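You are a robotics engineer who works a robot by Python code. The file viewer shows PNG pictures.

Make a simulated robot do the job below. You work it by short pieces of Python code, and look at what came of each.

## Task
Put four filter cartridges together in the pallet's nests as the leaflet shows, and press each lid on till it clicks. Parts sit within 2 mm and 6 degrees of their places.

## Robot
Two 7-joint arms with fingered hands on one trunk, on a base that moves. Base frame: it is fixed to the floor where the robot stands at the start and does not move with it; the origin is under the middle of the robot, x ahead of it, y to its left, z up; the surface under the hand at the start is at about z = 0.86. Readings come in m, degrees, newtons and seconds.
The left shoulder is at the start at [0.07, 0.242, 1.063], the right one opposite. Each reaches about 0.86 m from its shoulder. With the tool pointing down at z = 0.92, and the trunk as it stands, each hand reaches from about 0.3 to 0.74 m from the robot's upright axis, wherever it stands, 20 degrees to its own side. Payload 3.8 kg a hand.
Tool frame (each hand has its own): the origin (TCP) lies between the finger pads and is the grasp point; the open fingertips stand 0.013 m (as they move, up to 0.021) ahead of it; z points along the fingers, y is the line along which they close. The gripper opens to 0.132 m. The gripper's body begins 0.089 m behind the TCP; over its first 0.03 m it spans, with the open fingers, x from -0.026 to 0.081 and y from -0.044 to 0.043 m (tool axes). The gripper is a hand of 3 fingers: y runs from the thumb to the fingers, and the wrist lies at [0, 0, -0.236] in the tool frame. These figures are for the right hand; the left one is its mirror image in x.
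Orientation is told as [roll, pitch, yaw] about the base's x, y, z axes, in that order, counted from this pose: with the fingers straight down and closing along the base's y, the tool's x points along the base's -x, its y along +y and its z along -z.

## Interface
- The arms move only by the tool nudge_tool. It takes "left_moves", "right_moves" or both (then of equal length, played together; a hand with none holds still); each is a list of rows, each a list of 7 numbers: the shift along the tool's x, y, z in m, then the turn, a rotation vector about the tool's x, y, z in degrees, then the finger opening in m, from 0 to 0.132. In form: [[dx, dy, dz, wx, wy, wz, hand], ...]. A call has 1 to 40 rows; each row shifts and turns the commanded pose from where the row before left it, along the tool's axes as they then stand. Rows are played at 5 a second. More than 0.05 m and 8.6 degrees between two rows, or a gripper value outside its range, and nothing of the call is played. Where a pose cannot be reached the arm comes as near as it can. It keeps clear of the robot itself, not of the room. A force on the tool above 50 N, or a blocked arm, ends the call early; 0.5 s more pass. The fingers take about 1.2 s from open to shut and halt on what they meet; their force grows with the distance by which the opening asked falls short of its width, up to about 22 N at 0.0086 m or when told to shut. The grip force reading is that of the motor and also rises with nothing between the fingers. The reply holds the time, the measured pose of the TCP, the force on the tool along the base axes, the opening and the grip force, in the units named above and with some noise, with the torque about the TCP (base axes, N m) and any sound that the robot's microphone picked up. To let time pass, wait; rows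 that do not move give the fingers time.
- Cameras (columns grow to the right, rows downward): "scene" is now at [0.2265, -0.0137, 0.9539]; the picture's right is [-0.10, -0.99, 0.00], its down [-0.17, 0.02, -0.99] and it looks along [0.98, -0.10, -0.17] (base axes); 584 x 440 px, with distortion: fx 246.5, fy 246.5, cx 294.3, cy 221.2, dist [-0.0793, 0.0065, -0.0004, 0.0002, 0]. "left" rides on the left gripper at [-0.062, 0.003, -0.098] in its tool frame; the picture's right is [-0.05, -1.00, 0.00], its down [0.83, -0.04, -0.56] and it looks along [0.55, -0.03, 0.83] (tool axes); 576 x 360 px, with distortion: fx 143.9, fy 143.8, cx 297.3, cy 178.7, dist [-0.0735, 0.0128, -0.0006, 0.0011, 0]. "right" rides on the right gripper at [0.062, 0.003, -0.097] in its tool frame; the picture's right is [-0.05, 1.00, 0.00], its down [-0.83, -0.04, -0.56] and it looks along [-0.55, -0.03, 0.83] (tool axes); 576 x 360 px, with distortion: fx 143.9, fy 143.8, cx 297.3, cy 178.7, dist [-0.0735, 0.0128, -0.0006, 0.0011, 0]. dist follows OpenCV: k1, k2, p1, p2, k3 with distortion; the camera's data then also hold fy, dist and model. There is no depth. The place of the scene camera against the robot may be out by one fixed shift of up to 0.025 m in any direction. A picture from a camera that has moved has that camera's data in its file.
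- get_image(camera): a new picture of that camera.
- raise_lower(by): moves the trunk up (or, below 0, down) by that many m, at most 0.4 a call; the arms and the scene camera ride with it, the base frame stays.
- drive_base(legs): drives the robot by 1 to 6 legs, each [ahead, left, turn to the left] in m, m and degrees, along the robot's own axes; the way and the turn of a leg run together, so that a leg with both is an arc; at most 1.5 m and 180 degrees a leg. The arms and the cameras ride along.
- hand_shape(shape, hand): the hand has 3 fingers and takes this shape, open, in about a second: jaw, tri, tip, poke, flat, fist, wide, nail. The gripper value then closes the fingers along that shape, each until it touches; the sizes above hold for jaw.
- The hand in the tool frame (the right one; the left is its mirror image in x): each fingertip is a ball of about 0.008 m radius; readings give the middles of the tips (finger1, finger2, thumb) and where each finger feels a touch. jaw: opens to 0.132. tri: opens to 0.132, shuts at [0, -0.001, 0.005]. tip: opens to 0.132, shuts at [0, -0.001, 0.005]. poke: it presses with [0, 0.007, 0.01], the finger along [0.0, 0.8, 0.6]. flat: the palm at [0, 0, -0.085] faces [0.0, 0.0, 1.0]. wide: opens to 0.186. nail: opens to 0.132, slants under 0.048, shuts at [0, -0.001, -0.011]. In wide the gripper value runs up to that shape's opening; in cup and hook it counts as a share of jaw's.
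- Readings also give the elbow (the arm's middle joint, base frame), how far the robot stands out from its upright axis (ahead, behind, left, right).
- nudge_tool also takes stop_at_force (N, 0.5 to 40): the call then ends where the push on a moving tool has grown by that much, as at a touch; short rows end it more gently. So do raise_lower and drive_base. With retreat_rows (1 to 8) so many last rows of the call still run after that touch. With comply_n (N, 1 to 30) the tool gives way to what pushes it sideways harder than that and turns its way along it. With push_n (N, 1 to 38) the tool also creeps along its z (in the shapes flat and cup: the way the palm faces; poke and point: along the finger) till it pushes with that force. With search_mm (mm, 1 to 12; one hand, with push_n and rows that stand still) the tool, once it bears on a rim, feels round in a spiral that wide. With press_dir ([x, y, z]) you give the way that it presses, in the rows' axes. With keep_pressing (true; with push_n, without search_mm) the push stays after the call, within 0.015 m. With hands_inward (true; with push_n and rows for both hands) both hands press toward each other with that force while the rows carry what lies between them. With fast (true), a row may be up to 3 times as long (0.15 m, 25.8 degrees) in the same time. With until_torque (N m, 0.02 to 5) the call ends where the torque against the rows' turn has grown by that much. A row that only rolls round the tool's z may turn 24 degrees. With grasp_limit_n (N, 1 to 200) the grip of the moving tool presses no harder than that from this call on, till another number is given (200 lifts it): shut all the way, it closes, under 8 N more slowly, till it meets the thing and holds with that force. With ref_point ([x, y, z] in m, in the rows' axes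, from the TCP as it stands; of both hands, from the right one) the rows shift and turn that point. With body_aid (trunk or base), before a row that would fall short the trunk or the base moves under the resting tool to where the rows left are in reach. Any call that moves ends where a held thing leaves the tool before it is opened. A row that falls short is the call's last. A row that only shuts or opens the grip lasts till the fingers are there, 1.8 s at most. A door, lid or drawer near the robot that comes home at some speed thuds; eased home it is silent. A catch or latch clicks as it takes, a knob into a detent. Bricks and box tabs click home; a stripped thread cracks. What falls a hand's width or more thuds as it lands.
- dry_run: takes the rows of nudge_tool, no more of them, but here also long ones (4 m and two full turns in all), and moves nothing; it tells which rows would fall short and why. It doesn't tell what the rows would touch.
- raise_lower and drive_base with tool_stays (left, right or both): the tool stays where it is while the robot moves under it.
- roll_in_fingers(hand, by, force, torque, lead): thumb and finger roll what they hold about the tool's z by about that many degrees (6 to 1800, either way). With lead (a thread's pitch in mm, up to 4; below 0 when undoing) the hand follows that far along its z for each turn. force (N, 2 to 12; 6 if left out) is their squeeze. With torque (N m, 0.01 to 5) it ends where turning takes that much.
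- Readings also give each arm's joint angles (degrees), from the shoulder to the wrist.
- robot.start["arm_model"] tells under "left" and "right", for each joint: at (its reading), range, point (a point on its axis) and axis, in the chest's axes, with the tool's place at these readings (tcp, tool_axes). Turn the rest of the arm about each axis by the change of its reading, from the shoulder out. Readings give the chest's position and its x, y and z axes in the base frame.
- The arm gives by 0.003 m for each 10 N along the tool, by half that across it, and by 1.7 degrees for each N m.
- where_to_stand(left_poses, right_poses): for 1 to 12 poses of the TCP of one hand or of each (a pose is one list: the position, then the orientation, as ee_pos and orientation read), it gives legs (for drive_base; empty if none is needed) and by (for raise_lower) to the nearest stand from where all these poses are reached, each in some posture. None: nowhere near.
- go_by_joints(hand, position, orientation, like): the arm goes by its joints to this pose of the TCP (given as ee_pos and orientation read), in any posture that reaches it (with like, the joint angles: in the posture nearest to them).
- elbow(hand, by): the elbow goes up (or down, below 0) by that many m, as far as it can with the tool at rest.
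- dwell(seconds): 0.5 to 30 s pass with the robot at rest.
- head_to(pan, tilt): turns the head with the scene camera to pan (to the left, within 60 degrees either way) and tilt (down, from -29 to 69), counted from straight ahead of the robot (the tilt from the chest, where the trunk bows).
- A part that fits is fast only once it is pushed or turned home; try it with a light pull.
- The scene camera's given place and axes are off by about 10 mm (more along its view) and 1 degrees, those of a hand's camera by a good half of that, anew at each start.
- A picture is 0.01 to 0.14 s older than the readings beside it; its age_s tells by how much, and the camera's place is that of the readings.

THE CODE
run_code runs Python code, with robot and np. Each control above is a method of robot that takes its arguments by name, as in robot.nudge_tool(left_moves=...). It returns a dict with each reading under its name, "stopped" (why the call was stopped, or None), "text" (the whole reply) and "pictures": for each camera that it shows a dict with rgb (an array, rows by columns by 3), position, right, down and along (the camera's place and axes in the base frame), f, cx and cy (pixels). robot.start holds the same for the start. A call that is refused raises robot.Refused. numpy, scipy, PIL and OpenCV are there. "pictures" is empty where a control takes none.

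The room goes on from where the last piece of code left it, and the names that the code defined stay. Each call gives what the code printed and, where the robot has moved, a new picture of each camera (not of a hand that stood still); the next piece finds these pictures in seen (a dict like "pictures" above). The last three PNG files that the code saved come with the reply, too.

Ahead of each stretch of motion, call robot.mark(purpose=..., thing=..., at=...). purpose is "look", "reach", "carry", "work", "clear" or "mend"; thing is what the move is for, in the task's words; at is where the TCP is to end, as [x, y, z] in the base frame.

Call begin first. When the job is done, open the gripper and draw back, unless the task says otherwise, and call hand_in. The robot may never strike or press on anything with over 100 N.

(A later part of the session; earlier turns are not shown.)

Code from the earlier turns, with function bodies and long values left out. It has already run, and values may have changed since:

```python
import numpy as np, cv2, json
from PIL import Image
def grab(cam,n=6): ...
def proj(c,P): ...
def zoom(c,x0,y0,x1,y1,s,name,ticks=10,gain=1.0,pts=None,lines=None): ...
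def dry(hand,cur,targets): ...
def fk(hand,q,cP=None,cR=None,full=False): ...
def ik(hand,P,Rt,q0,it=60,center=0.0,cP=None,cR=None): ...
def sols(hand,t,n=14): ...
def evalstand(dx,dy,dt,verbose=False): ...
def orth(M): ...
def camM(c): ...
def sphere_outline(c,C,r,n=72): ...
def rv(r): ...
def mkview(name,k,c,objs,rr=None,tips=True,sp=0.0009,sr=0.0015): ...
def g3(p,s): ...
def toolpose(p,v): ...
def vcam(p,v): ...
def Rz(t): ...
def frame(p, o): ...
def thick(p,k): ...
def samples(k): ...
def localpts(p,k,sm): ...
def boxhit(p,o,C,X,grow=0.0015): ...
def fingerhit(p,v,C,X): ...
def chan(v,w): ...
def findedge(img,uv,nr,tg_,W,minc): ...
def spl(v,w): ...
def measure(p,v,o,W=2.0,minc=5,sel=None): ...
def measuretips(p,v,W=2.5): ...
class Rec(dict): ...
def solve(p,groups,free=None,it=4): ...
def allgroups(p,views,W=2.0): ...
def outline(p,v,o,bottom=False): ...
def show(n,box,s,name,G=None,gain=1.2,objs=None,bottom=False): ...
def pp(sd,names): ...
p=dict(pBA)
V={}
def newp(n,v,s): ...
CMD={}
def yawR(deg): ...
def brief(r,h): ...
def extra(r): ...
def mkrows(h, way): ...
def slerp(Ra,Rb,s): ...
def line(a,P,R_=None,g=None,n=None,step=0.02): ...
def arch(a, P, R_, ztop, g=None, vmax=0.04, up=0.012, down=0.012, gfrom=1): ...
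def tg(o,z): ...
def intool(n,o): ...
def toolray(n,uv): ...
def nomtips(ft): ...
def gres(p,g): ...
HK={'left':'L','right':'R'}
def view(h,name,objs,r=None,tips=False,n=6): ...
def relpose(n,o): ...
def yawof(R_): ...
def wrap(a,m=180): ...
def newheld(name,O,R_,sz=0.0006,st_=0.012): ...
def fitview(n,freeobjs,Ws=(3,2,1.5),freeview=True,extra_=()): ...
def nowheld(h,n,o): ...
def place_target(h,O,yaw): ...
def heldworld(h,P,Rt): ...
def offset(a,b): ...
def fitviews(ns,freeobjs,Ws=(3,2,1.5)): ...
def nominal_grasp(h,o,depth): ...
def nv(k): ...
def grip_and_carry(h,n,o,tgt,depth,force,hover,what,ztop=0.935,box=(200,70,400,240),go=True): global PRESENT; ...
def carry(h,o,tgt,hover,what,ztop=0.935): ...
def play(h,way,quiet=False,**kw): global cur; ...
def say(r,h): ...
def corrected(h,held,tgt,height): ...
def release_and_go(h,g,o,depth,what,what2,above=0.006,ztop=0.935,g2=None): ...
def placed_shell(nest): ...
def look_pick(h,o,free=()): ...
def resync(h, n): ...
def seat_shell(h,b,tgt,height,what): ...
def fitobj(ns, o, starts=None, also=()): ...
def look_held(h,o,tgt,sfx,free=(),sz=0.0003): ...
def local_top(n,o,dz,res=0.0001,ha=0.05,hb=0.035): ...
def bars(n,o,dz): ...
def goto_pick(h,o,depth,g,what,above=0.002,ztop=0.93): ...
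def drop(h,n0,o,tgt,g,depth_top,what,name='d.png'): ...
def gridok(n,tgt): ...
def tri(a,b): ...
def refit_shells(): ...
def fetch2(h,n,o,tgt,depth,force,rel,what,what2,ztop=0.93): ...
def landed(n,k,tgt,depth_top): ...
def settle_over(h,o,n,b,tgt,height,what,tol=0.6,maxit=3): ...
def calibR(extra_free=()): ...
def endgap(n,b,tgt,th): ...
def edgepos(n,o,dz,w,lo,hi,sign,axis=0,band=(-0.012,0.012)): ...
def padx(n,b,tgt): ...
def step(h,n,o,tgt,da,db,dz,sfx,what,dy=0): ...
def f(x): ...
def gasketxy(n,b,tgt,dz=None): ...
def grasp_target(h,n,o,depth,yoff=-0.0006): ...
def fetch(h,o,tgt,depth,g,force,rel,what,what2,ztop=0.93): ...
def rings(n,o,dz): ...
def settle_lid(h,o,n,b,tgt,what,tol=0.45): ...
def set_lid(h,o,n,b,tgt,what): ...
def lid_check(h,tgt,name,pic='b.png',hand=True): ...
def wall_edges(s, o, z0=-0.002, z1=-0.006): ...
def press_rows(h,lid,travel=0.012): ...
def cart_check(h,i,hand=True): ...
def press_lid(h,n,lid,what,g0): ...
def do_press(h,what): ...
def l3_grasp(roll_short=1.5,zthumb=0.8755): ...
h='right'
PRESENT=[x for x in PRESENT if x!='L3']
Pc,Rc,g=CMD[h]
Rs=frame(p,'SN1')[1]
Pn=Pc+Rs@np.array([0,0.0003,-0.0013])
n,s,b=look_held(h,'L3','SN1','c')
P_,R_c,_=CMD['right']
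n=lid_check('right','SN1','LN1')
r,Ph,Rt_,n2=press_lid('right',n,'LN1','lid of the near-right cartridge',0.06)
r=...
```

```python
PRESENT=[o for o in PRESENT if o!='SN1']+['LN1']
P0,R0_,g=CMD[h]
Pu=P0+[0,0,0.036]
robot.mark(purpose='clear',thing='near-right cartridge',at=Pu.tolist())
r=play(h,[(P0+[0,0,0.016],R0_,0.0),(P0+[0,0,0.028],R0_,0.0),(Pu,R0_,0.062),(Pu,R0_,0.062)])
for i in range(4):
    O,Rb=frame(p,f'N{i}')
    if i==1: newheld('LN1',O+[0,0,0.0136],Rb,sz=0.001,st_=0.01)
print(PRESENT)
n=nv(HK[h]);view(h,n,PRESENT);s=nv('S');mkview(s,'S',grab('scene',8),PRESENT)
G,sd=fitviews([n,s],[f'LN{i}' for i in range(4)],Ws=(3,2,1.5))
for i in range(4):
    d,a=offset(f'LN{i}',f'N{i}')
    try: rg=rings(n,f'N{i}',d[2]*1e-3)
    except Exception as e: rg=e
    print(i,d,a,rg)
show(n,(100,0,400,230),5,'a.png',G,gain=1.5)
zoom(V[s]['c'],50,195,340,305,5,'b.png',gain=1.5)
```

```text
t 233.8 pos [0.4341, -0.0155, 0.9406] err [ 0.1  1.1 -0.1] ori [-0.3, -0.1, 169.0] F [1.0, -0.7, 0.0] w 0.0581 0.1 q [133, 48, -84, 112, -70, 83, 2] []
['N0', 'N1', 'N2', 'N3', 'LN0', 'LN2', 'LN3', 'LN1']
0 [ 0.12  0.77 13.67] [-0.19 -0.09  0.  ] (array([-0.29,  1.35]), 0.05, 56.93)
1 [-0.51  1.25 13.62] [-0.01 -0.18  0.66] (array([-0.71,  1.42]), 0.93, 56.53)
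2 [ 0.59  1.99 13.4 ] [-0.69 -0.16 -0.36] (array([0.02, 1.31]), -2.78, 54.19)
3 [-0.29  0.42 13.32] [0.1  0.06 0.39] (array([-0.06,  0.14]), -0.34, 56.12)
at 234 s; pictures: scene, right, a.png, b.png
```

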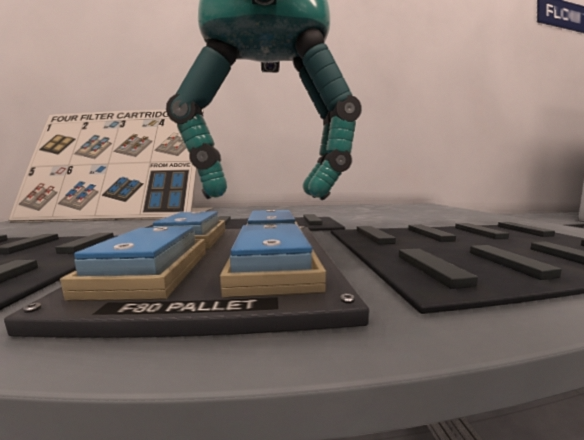

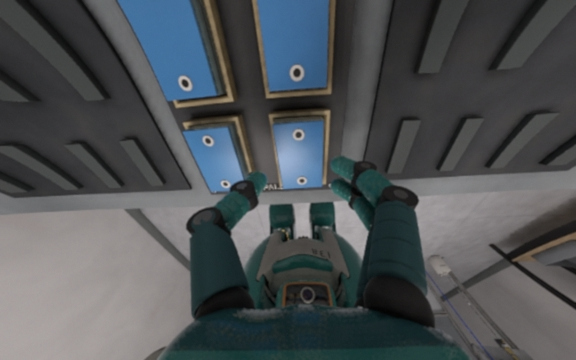

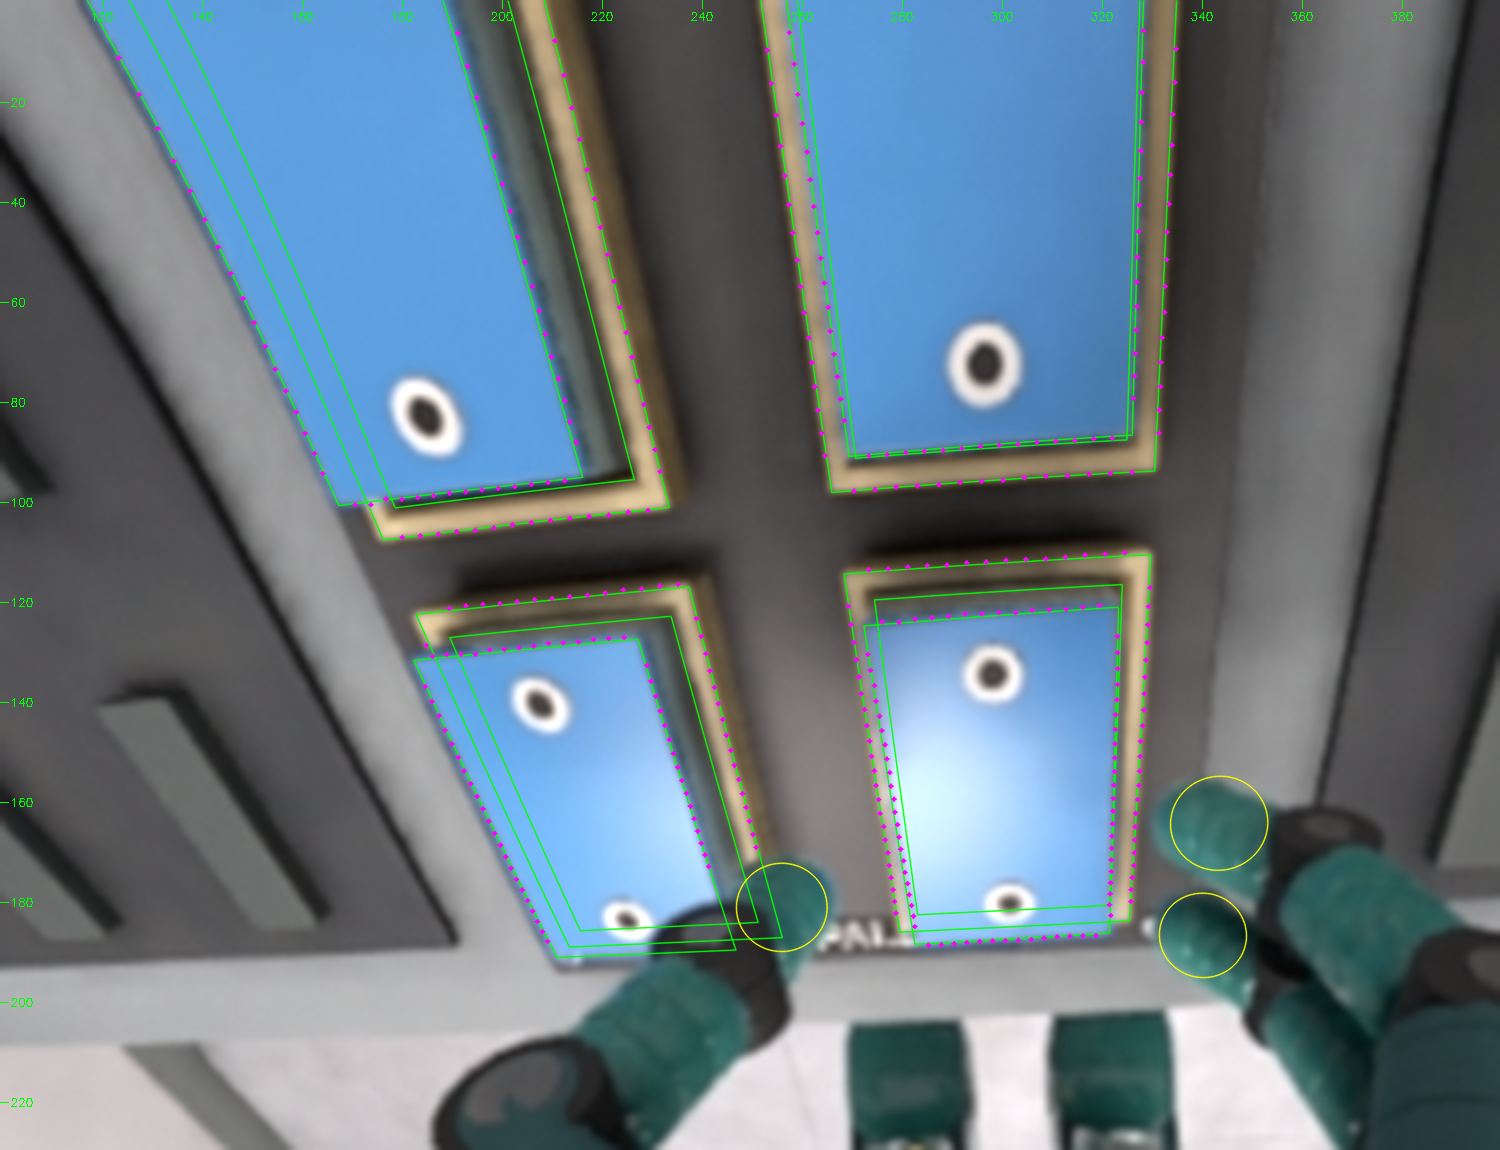

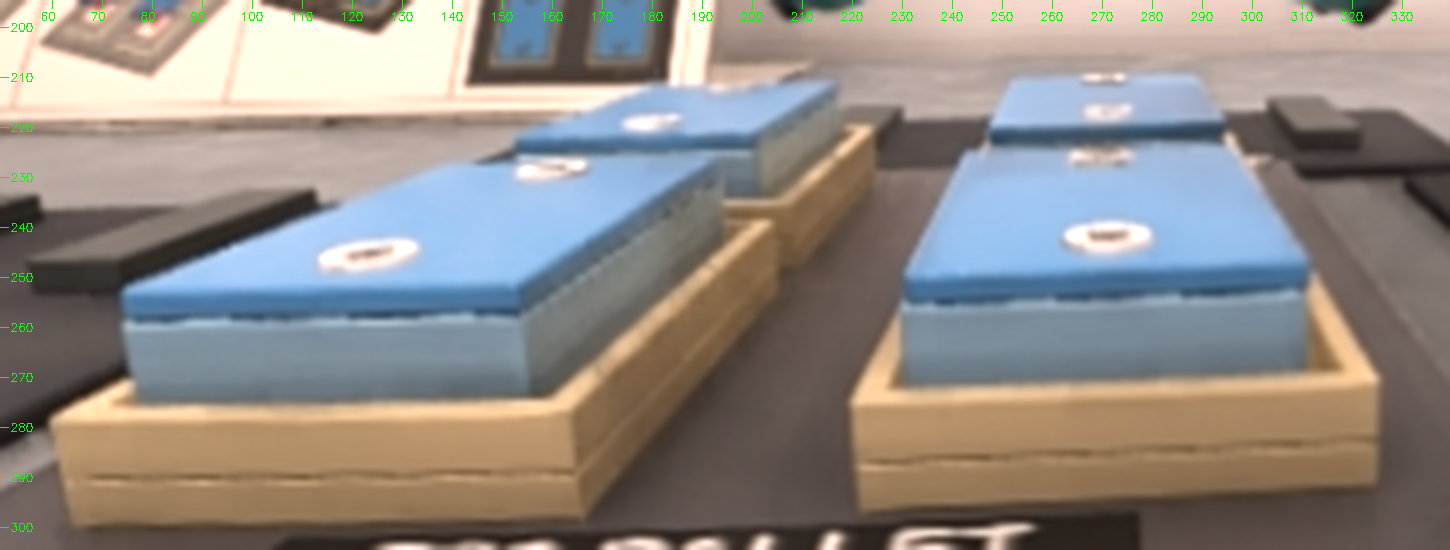

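```python
for nm in ['R172','R174','R176','R182','R187',n]:
    O,Rb=frame(p,'N2');newheld('LN2',O+[0,0,0.0135],Rb,sz=0.0003,st_=0.003)
    fitviews([nm],['LN2'],Ws=(3,2,1.5));d,a=offset('LN2','N2')
    print(nm,d,a,rings(nm,'N2',0.0135) if nm in('R172','R174','R176') else '')
O,Rb=frame(p,'N2');newheld('LN2',O+[0,0,0.0135],Rb,sz=0.001,st_=0.01)
G,sd=fitviews(['R172','R174','R176','R182','R187',n,s],['LN2'],Ws=(3,2,1.5));print('joint',offset('LN2','N2'))
A=zoom(V[s]['c'],140,200,235,255,14,None,gain=1.5,ticks=0);B=show(s,(140,200,235,255),14,None,G,objs=['LN2','N2'],gain=1.5)
Image.fromarray(np.vstack([A,B])).save('a.png')
show('R176',(140,100,350,225),7,'b.png',None,gain=1.6)
```

```text
R172 [ 0.35  1.86 13.08] [-0.2   0.01 -0.22] (array([0.08, 2.07]), -0.37, 57.17)
R174 [ 0.36  1.85 13.08] [-0.2   0.02 -0.22] (array([0.  , 2.09]), -0.4, 57.29)
R176 [ 0.28  2.13 13.18] [-0.18  0.04 -0.09] (array([0.03, 2.43]), -0.33, 57.01)
R182 [ 0.44  1.63 13.6 ] [ 0.05 -0.03 -0.41] 
R187 [ 0.53  1.59 13.57] [ 0.04 -0.03 -0.43] 
R190 [ 0.58  2.08 13.13] [-0.2  -0.04 -0.3 ] 
joint (array([ 0.5 ,  1.77, 13.39]), array([-0.28, -0.13, -0.4 ]))
at 234 s; pictures: a.png, b.png
```

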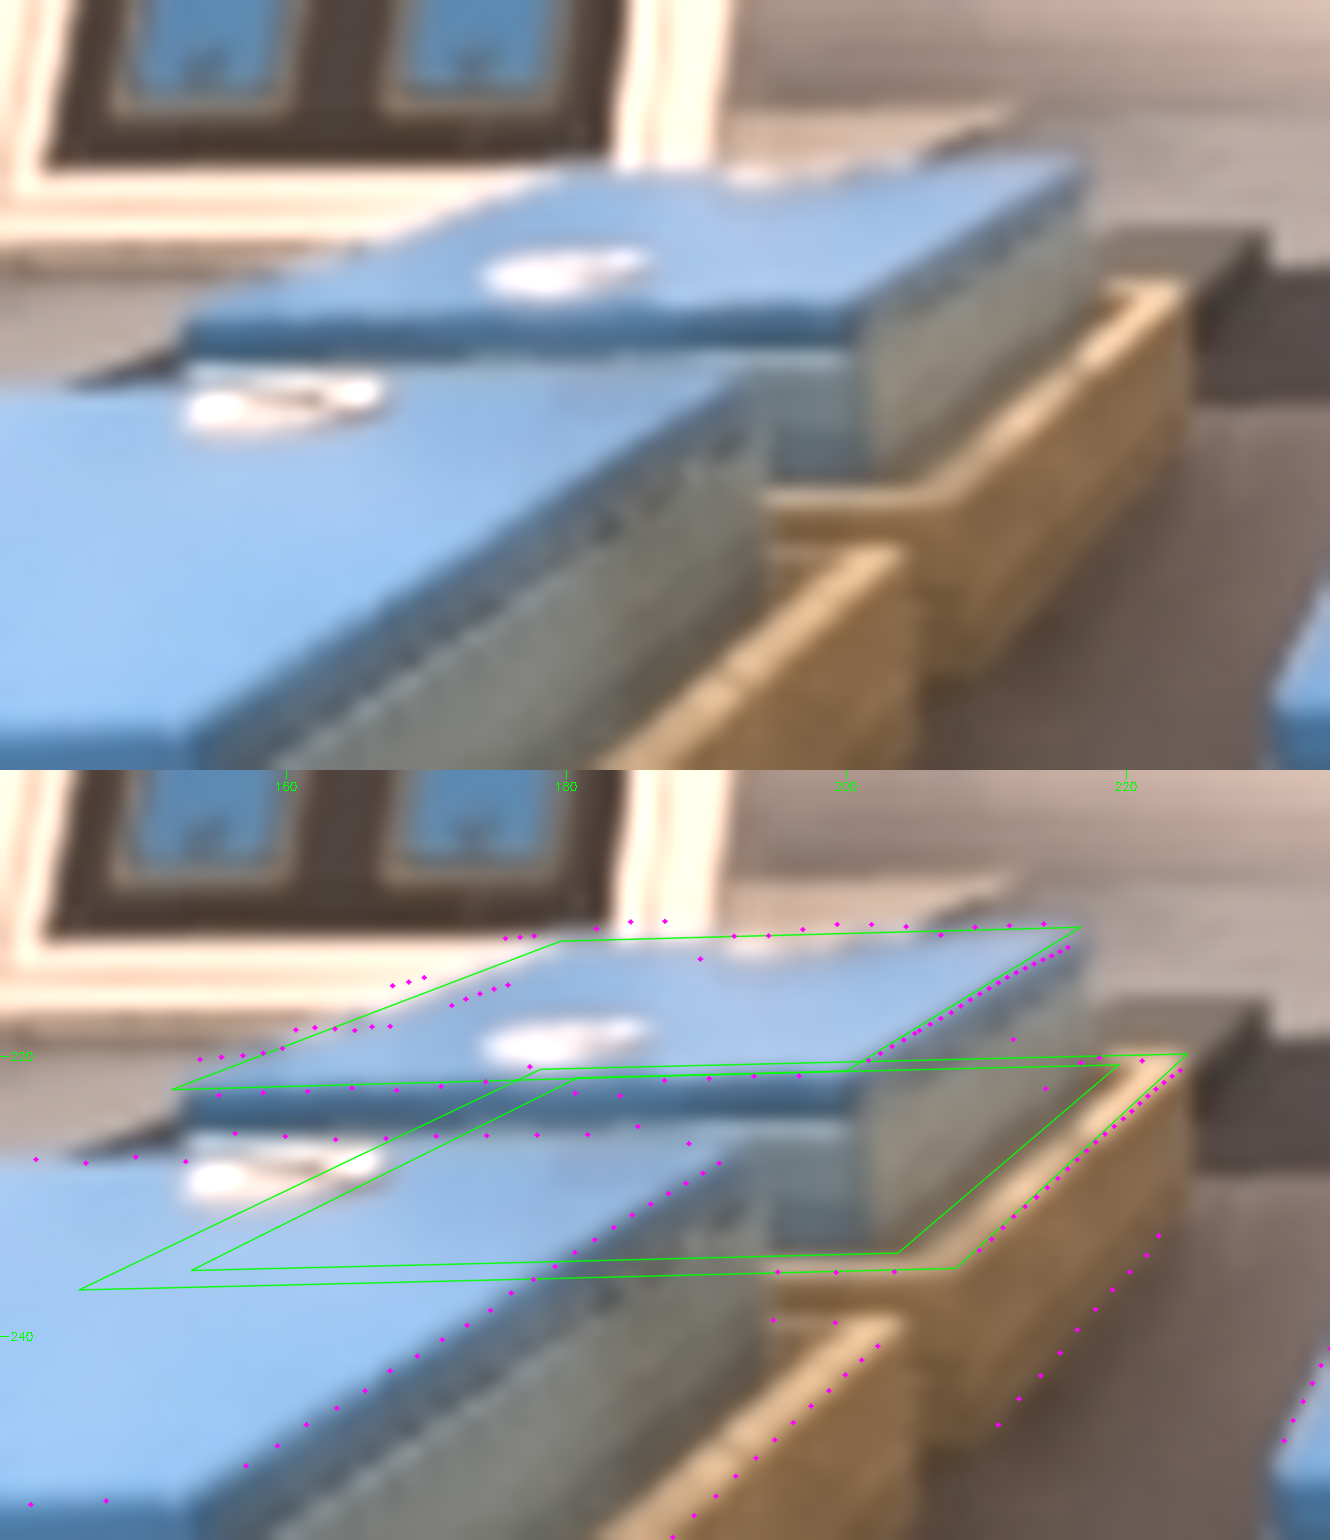

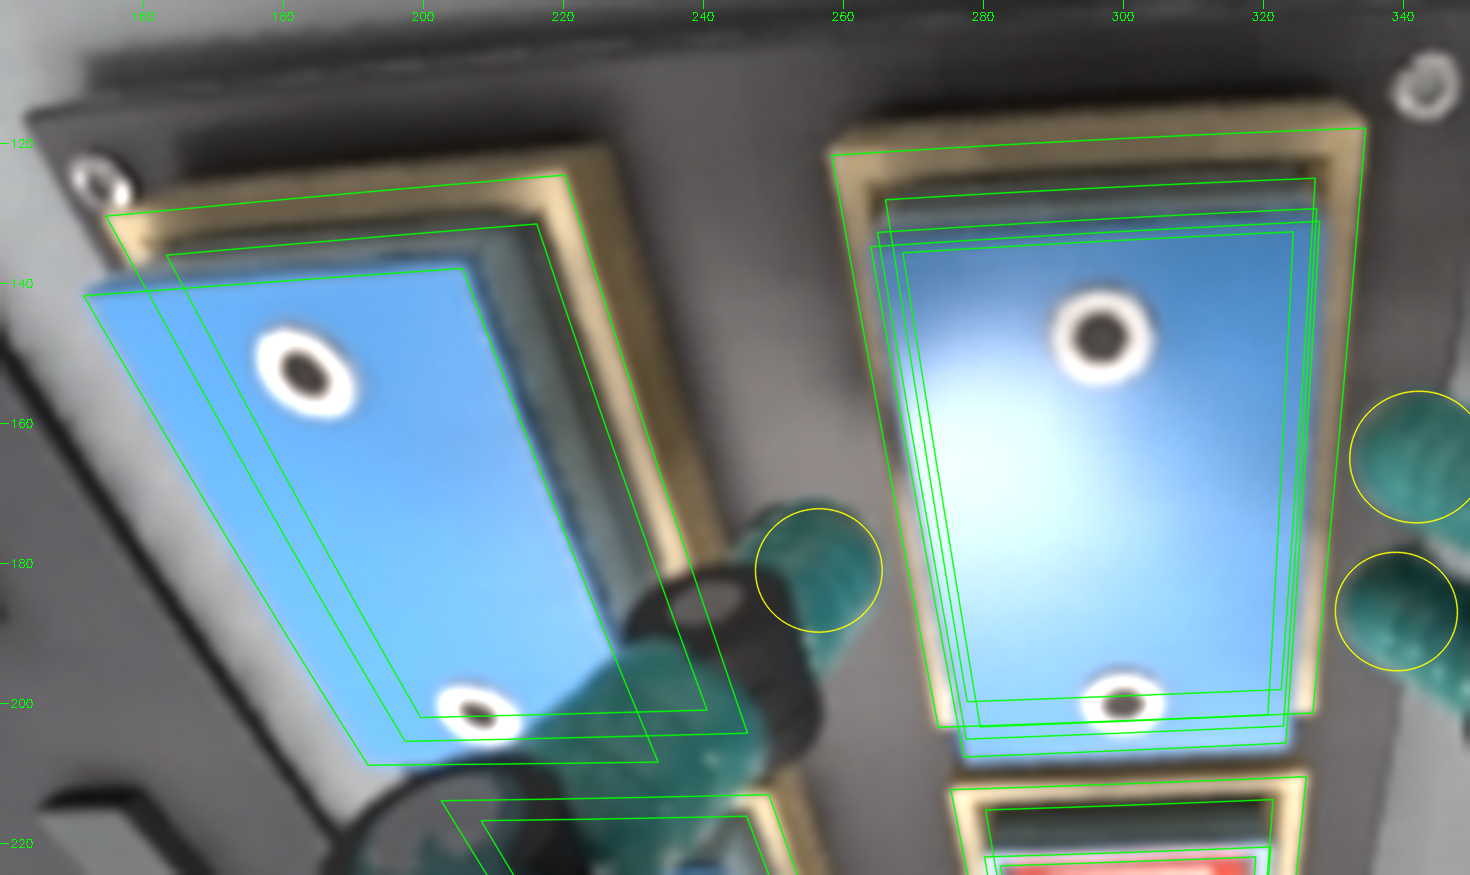

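```python
def cart_pose(i,depth=0.0005):
    O,R_=frame(p,f'N{i}');Rn=yawR(yawof(R_)+180)
    return O+[0,0,0.0135-depth]-Rn@np.array([0,-0.0006,0.0046]),Rn
def cart_look(h,i,dz=0.0135,sz=0.001):
    name=f'LN{i}';O,Rb=frame(p,f'N{i}');Oo,Ro=frame(p,name);newheld(name,np.r_[Oo[:2],O[2]+dz],Rb,sz=sz,st_=0.01)
    n=nv(HK[h]);view(h,n,PRESENT);s=nv('S');mkview(s,'S',grab('scene',6),PRESENT)
    G,sd=fitviews([n,s],[name],Ws=(3,2,1.5));d,a=offset(name,f'N{i}');rg=rings(n,f'N{i}',d[2]*1e-3)
    P,Rt=toolpose(p,V[n]);Pg,Rg=cart_pose(i)
    print(n,s,name,'to nest',d,a,'rings',rg,'| in tool',intool(n,name),'| tool to centre pose',((P-Pg)@Rb*1e3).round(2),round(wrap(yawof(Rt)-yawof(Rg)),2))
    u,w=proj(vcam(p,V[s]),O).astype(int);k=60 if i<2 else 45
    zoom(V[s]['c'],max(0,u-k-10),w-int(k*.7),max(0,u-k-10)+2*k+20,w+int(k*.6),10,'c.png',gain=1.5)
    return n,d,a,rg
resync(h,n);Pg,Rg=cart_pose(1);P0,R0_,g=CMD[h]
Rg=R0_ if abs(wrap(yawof(Rg)-yawof(R0_)))<0.7 else Rg
robot.mark(purpose='reach',thing='near-right cartridge, to try its lid and centre it',at=Pg.tolist())
Pm=Pg+[0,0.0003,0]
way=[(np.r_[Pm[:2],Pg[2]+0.022],Rg,0.062),(Pm+[0,0,0.009],Rg,0.062),(Pm,Rg,0.062),(Pm,Rg,0.062)]
r=play(h,way);n,d,a,rg=cart_look(h,1)
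```

```text
t 234.7 pos [0.4346, -0.0178, 0.9033] err [ 0.4  1.3 -0.3] ori [-0.3, -0.1, 169.1] F [0.4, 0.0, 0.0] w 0.0615 0.1 q [131, 48, -87, 114, -74, 79, 3] []
R192 S193 LN1 to nest [-0.41  1.3  13.66] [-0.04 -0.33  0.93] rings (array([-0.83,  1.31]), 1.03, 56.69) | in tool (array([ 0.42, -1.34,  2.78]), array([-0.1 ,  0.52, -1.06])) | tool to centre pose [-0.83  0.56 -1.16] -0.13
at 235 s; pictures: scene, right, c.png
```

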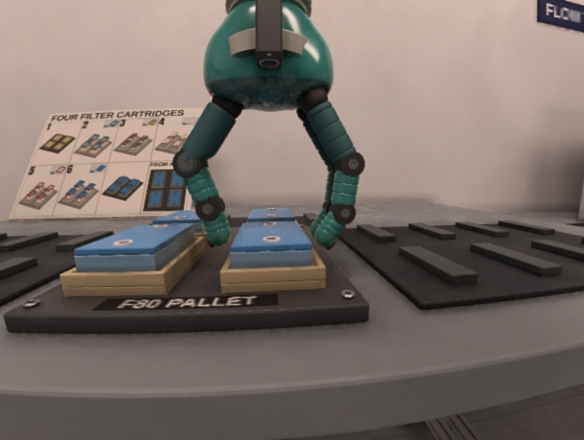

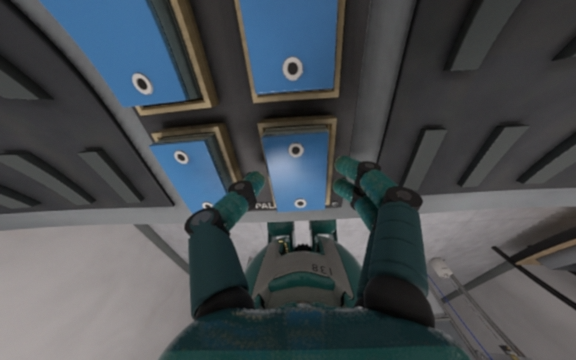

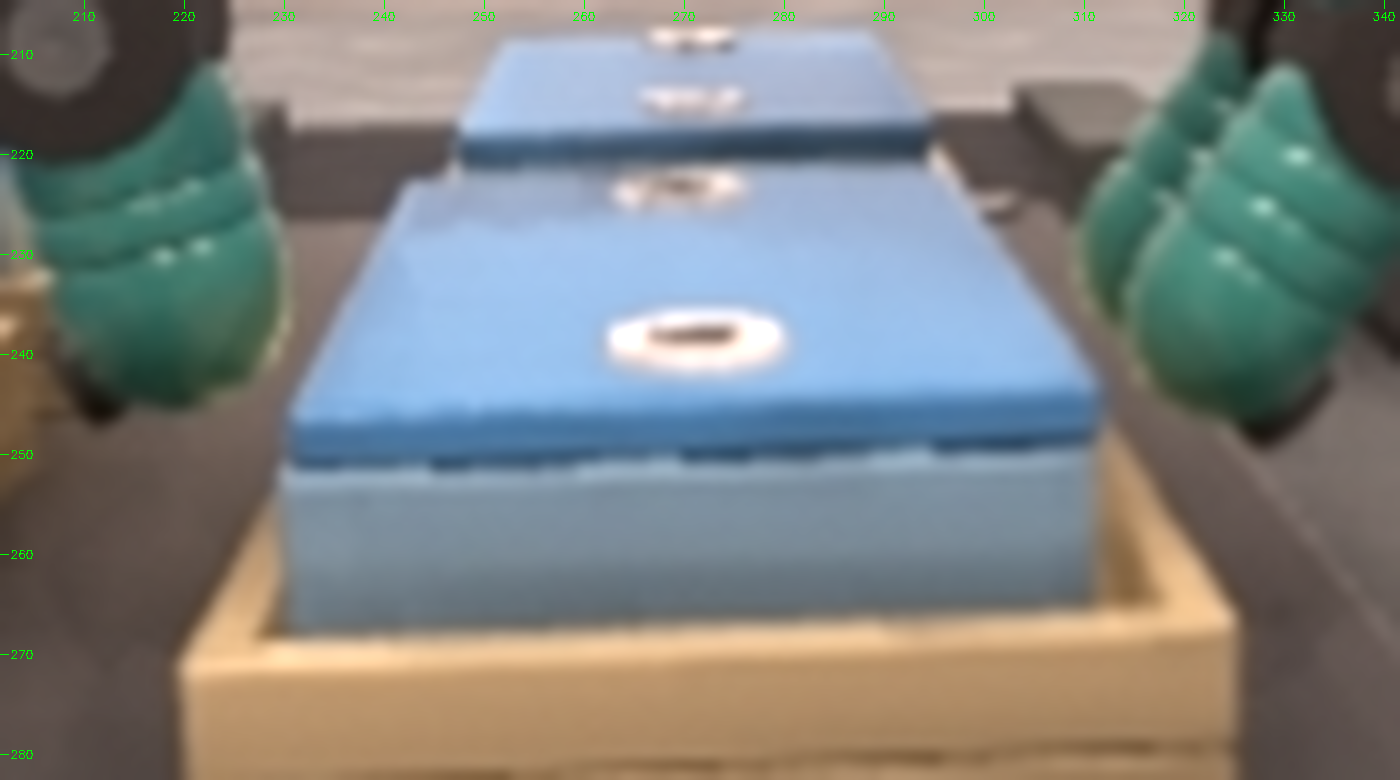

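```python
resync(h,n);Pc,Rc,g=CMD[h];Rb=frame(p,'N1')[1]
P1=Pc+Rb@np.array([0,-0.0005,0.0008])
robot.mark(purpose='work',thing='light pull on the near-right lid',at=(P1+[0,0,0.003]).tolist())
r=play(h,[(P1,Rc,g),(P1,Rc,0.0),(P1+[0,0,0.0015],Rc,0.0),(P1+[0,0,0.003],Rc,0.0),(P1+[0,0,0.003],Rc,0.0)],grasp_limit_n=3)
n,d,a,rg=cart_look(h,1,dz=0.0165,sz=0.002)
```

```text
t 236.4 pos [0.4342, -0.0169, 0.9061] err [ 0.8  2.3 -0.2] ori [-0.3, -0.1, 169.0] F [0.4, 0.0, -0.1] w 0.0461 2.8 q [132, 48, -87, 114, -74, 79, 3] ['right_touch: [[0.011, 0.025, 0.0058], [-0.0115, 0.0253, 0.0062], [-0.0006, -0.025, 0.0042]]']
R194 S195 LN1 to nest [-0.42  0.04 15.74] [0.09 0.03 0.65] rings (array([-0.98,  0.16]), 0.9, 56.76) | in tool (array([ 0.48, -0.64,  3.85]), array([ 0.02,  0.15, -0.85])) | tool to centre pose [-0.89 -0.    2.  ] -0.2
at 236 s; pictures: scene, right, c.png
```

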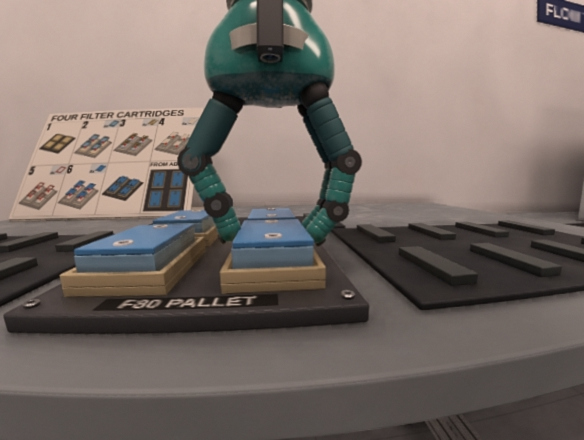

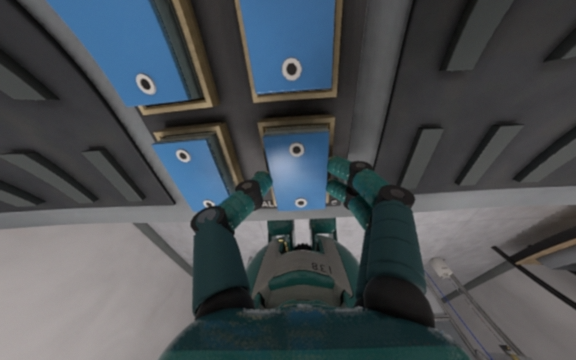

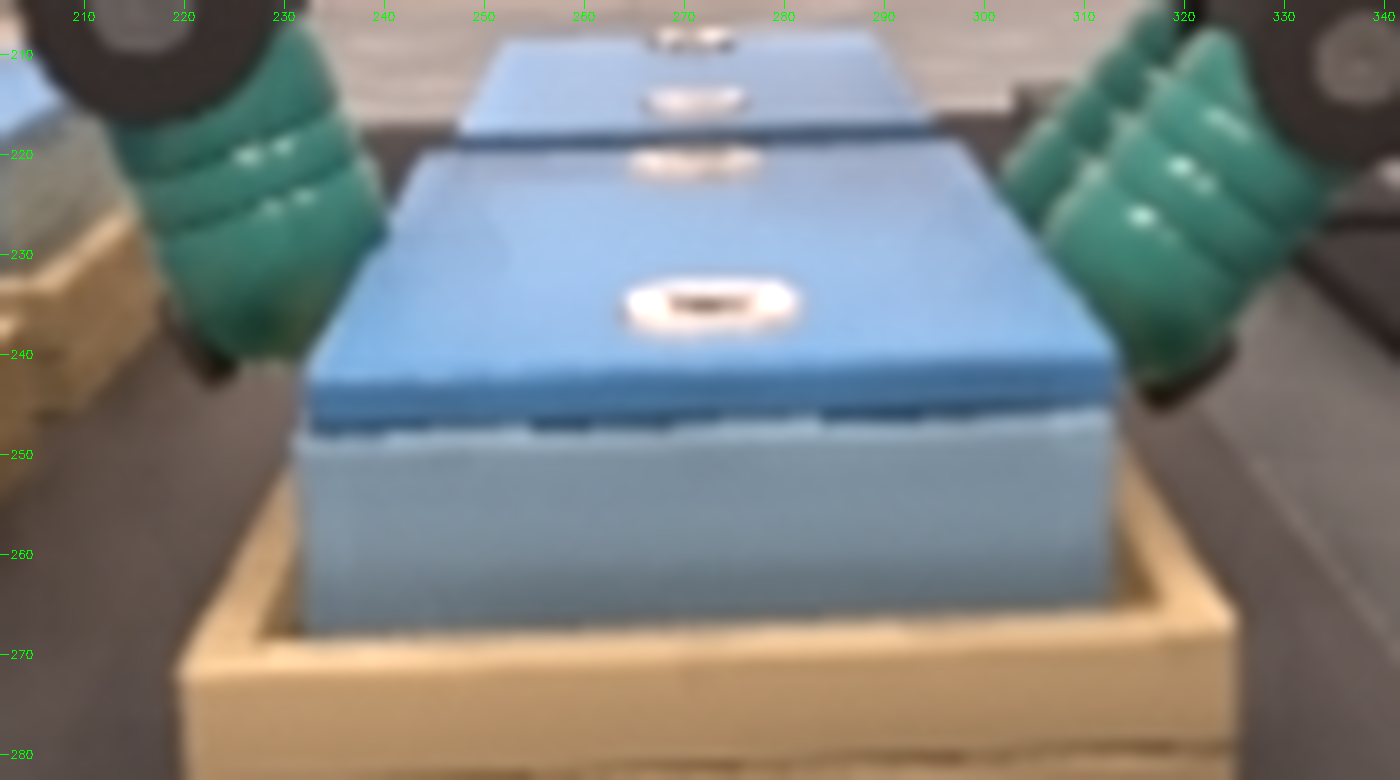

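```python
resync(h,n);Pc,Rc,g=CMD[h]
P1=Pc+[0,0,-0.0021]
robot.mark(purpose='carry',thing='near-right cartridge down into its nest',at=P1.tolist())
r=play(h,[(P1,Rc,0.0),(P1,Rc,0.0),(P1,Rc,0.062)])
n,d,a,rg=cart_look(h,1)
```

```text
t 237.9 pos [0.4334, -0.018, 0.9049] err [0.1 1.2 1.4] ori [-0.3, -0.1, 169.0] F [0.2, -0.1, 0.8] w 0.061 0.0 q [131, 48, -87, 114, -74, 79, 3] ['right_mean force: [-0.07, 0.14, -0.34]']
R196 S197 LN1 to nest [-0.44  0.32 13.61] [-0.01 -0.29  0.72] rings (array([-0.93,  0.39]), 0.89, 56.73) | in tool (array([ 0.36, -0.8 ,  4.19]), array([-0.03,  0.51, -0.9 ])) | tool to centre pose [-0.79  0.12  0.2 ] -0.19
at 238 s; pictures: scene, right, c.png
```

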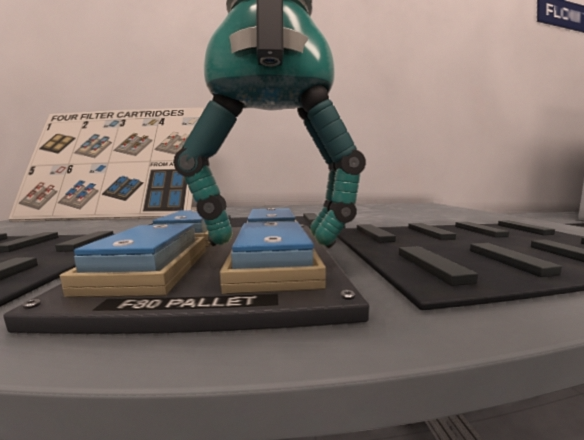

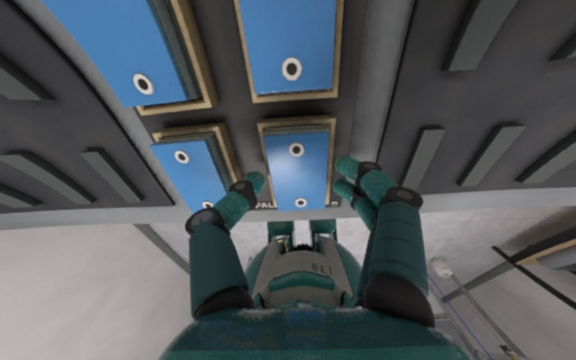

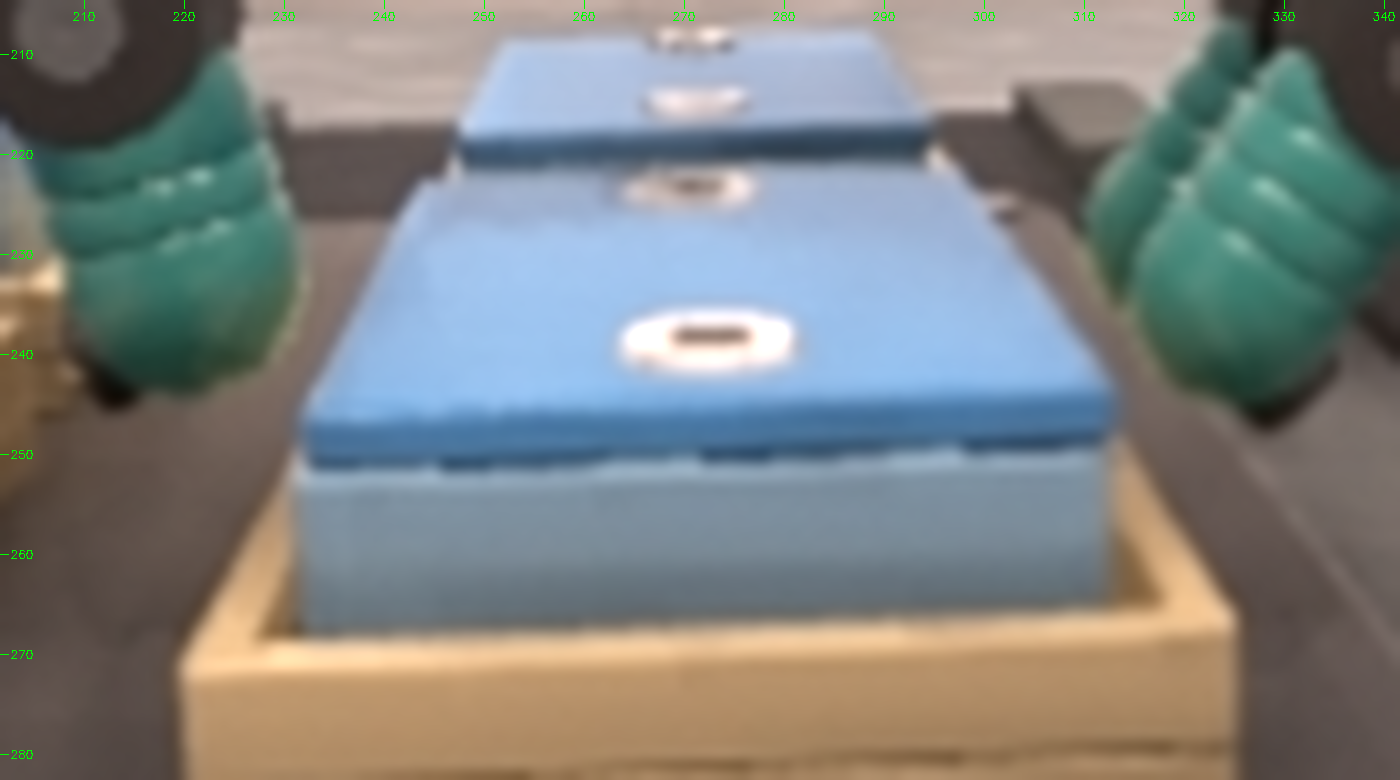

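```python
resync(h,n);Pg,Rg=cart_pose(2)
robot.mark(purpose='reach',thing='far-left cartridge, to try its lid and centre it',at=Pg.tolist())
way=arch(CMD[h],Pg+[0,0,0.0005],Rg,0.932,up=0.018,down=0.018,g=0.066,gfrom=1);way.append(way[-1])
for w_ in way: print(w_[0].round(4),w_[2])
r=play(h,way);n,d,a,rg=cart_look(h,2)
```

```text
[ 0.4334 -0.0191  0.9116] 0.062
[ 0.4336 -0.019   0.9238] 0.066
[ 0.4465 -0.0114  0.932 ] 0.066
[0.4716 0.0034 0.932 ] 0.066
[0.5053 0.0233 0.932 ] 0.066
[0.5389 0.0431 0.932 ] 0.066
[0.5577 0.0542 0.9266] 0.066
[0.5586 0.0548 0.9126] 0.066
[0.5586 0.0548 0.9041] 0.066
[0.5586 0.0548 0.9041] 0.066
t 240.2 pos [0.559, 0.0558, 0.905] err [0.4 1.  0.9] ori [-0.3, -0.1, 169.0] F [-0.9, 0.3, -0.2] w 0.0653 0.2 q [130, 27, -86, 73, -74, 85, -16] []
R198 S199 LN2 to nest [ 0.2   1.58 13.  ] [-0.14  0.33 -0.7 ] rings (array([-0.24,  1.55]), -0.18, 56.81) | in tool (array([-1.17, -2.83,  5.38]), array([-0.37, -0.35,  0.62])) | tool to centre pose [ 1.37 -0.67  0.77] -0.08
at 240 s; pictures: scene, right, c.png
```

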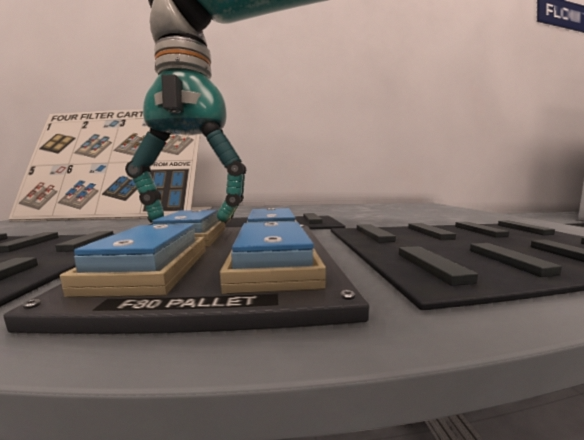

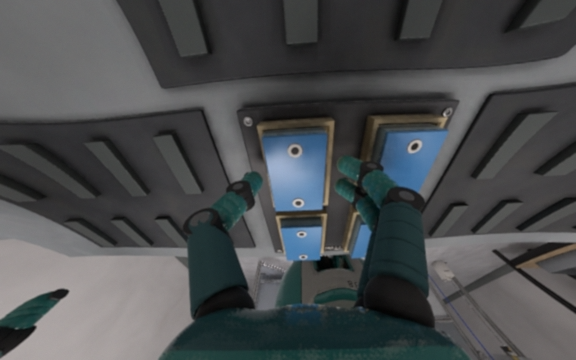

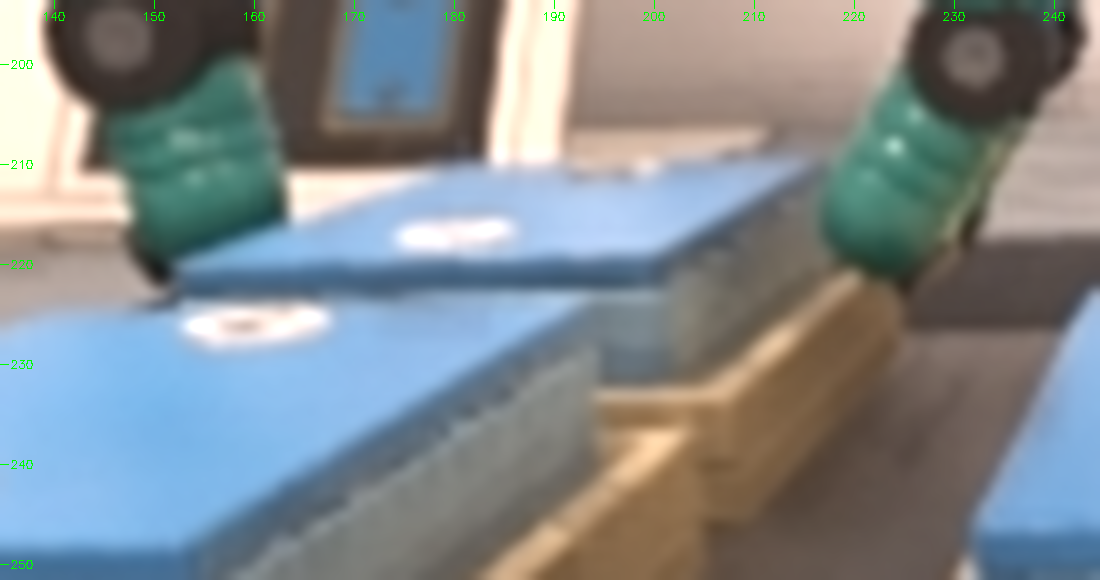

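```python
resync(h,n);Pc,Rc,g=CMD[h];Rb=frame(p,'N2')[1]
P1=Pc+Rb@np.array([0,0.0003,-0.0014])
robot.mark(purpose='work',thing='light pull on the far-left lid',at=(P1+[0,0,0.003]).tolist())
r=play(h,[(P1,Rc,g),(P1,Rc,0.0),(P1+[0,0,0.0015],Rc,0.0),(P1+[0,0,0.003],Rc,0.0),(P1+[0,0,0.003],Rc,0.0)],grasp_limit_n=3)
n,d,a,rg=cart_look(h,2,dz=0.016,sz=0.002)
```

```text
t 242.3 pos [0.5594, 0.0564, 0.9064] err [-0.5  2.3  0.4] ori [-0.3, -0.2, 169.0] F [0.3, -0.5, -1.4] w 0.0461 3.2 q [130, 27, -86, 73, -74, 85, -16] ['right_touch: [[0.0121, 0.0248, 0.005], [-0.0106, 0.024, 0.0068], [-0.0003, -0.0256, 0.0043]]']
R200 S201 LN2 to nest [-0.41 -0.17 16.31] [-0.31 -0.92 -0.43] rings (array([-0.61, -0.08]), -0.38, 56.21) | in tool (array([-1.2 , -0.49,  3.01]), array([-0.58,  0.92,  0.33])) | tool to centre pose [ 0.79 -0.07  1.71] -0.09
at 242 s; pictures: scene, right, c.png
```

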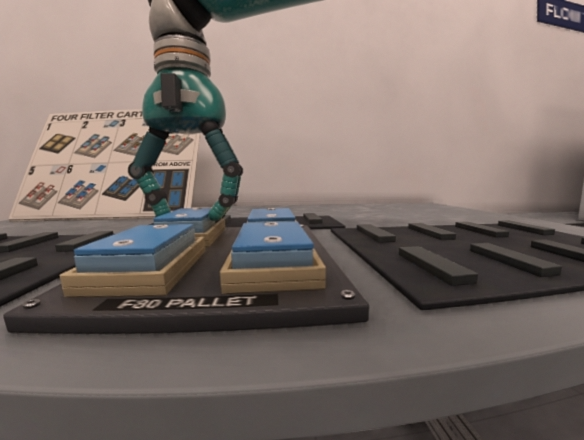

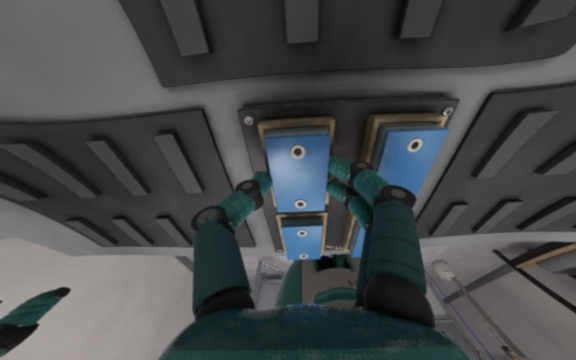

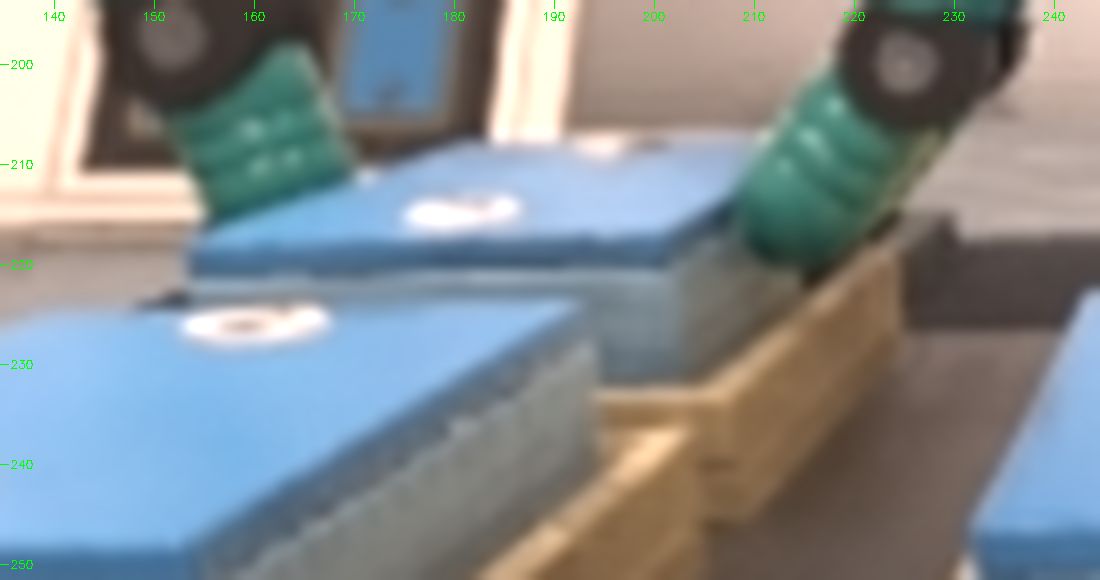

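```python
resync(h,n);Pc,Rc,g=CMD[h]
P1=Pc+[0,0,-0.0023]
robot.mark(purpose='carry',thing='far-left cartridge down into its nest',at=P1.tolist())
r=play(h,[(P1,Rc,0.0),(P1,Rc,0.0),(P1,Rc,0.064)])
n,d,a,rg=cart_look(h,2)
G,sd=fitviews([n,'R196','R192'],['LN3'],Ws=(3,2,1.5));print('LN3',offset('LN3','N3'),rings(n,'N3',0.0135))
show(n,(230,90,470,270),6,'a.png',None,gain=1.5)
```

```text
t 243.8 pos [0.5603, 0.0553, 0.9033] err [0.9 0.8 0.3] ori [-0.3, -0.2, 169.0] F [-0.1, 0.8, 0.1] w 0.0639 0.1 q [130, 27, -87, 73, -73, 84, -16] ['right_mean force: [-0.12, -0.01, -0.37]']
R202 S203 LN2 to nest [-0.96  0.09 12.47] [-0.47  1.08 -0.49] rings (array([-1.63,  0.14]), -0.25, 57.25) | in tool (array([-1.69, -0.64,  5.11]), array([-0.77, -1.07,  0.4 ])) | tool to centre pose [ 0.73  0.02 -0.03] -0.09
LN3 (array([-0.44,  0.41, 13.42]), array([ 0.56, -0.43,  0.42])) (array([ 1.91, -4.07]), 8.71, 52.28)
at 244 s; pictures: scene, right, c.png, a.png
```

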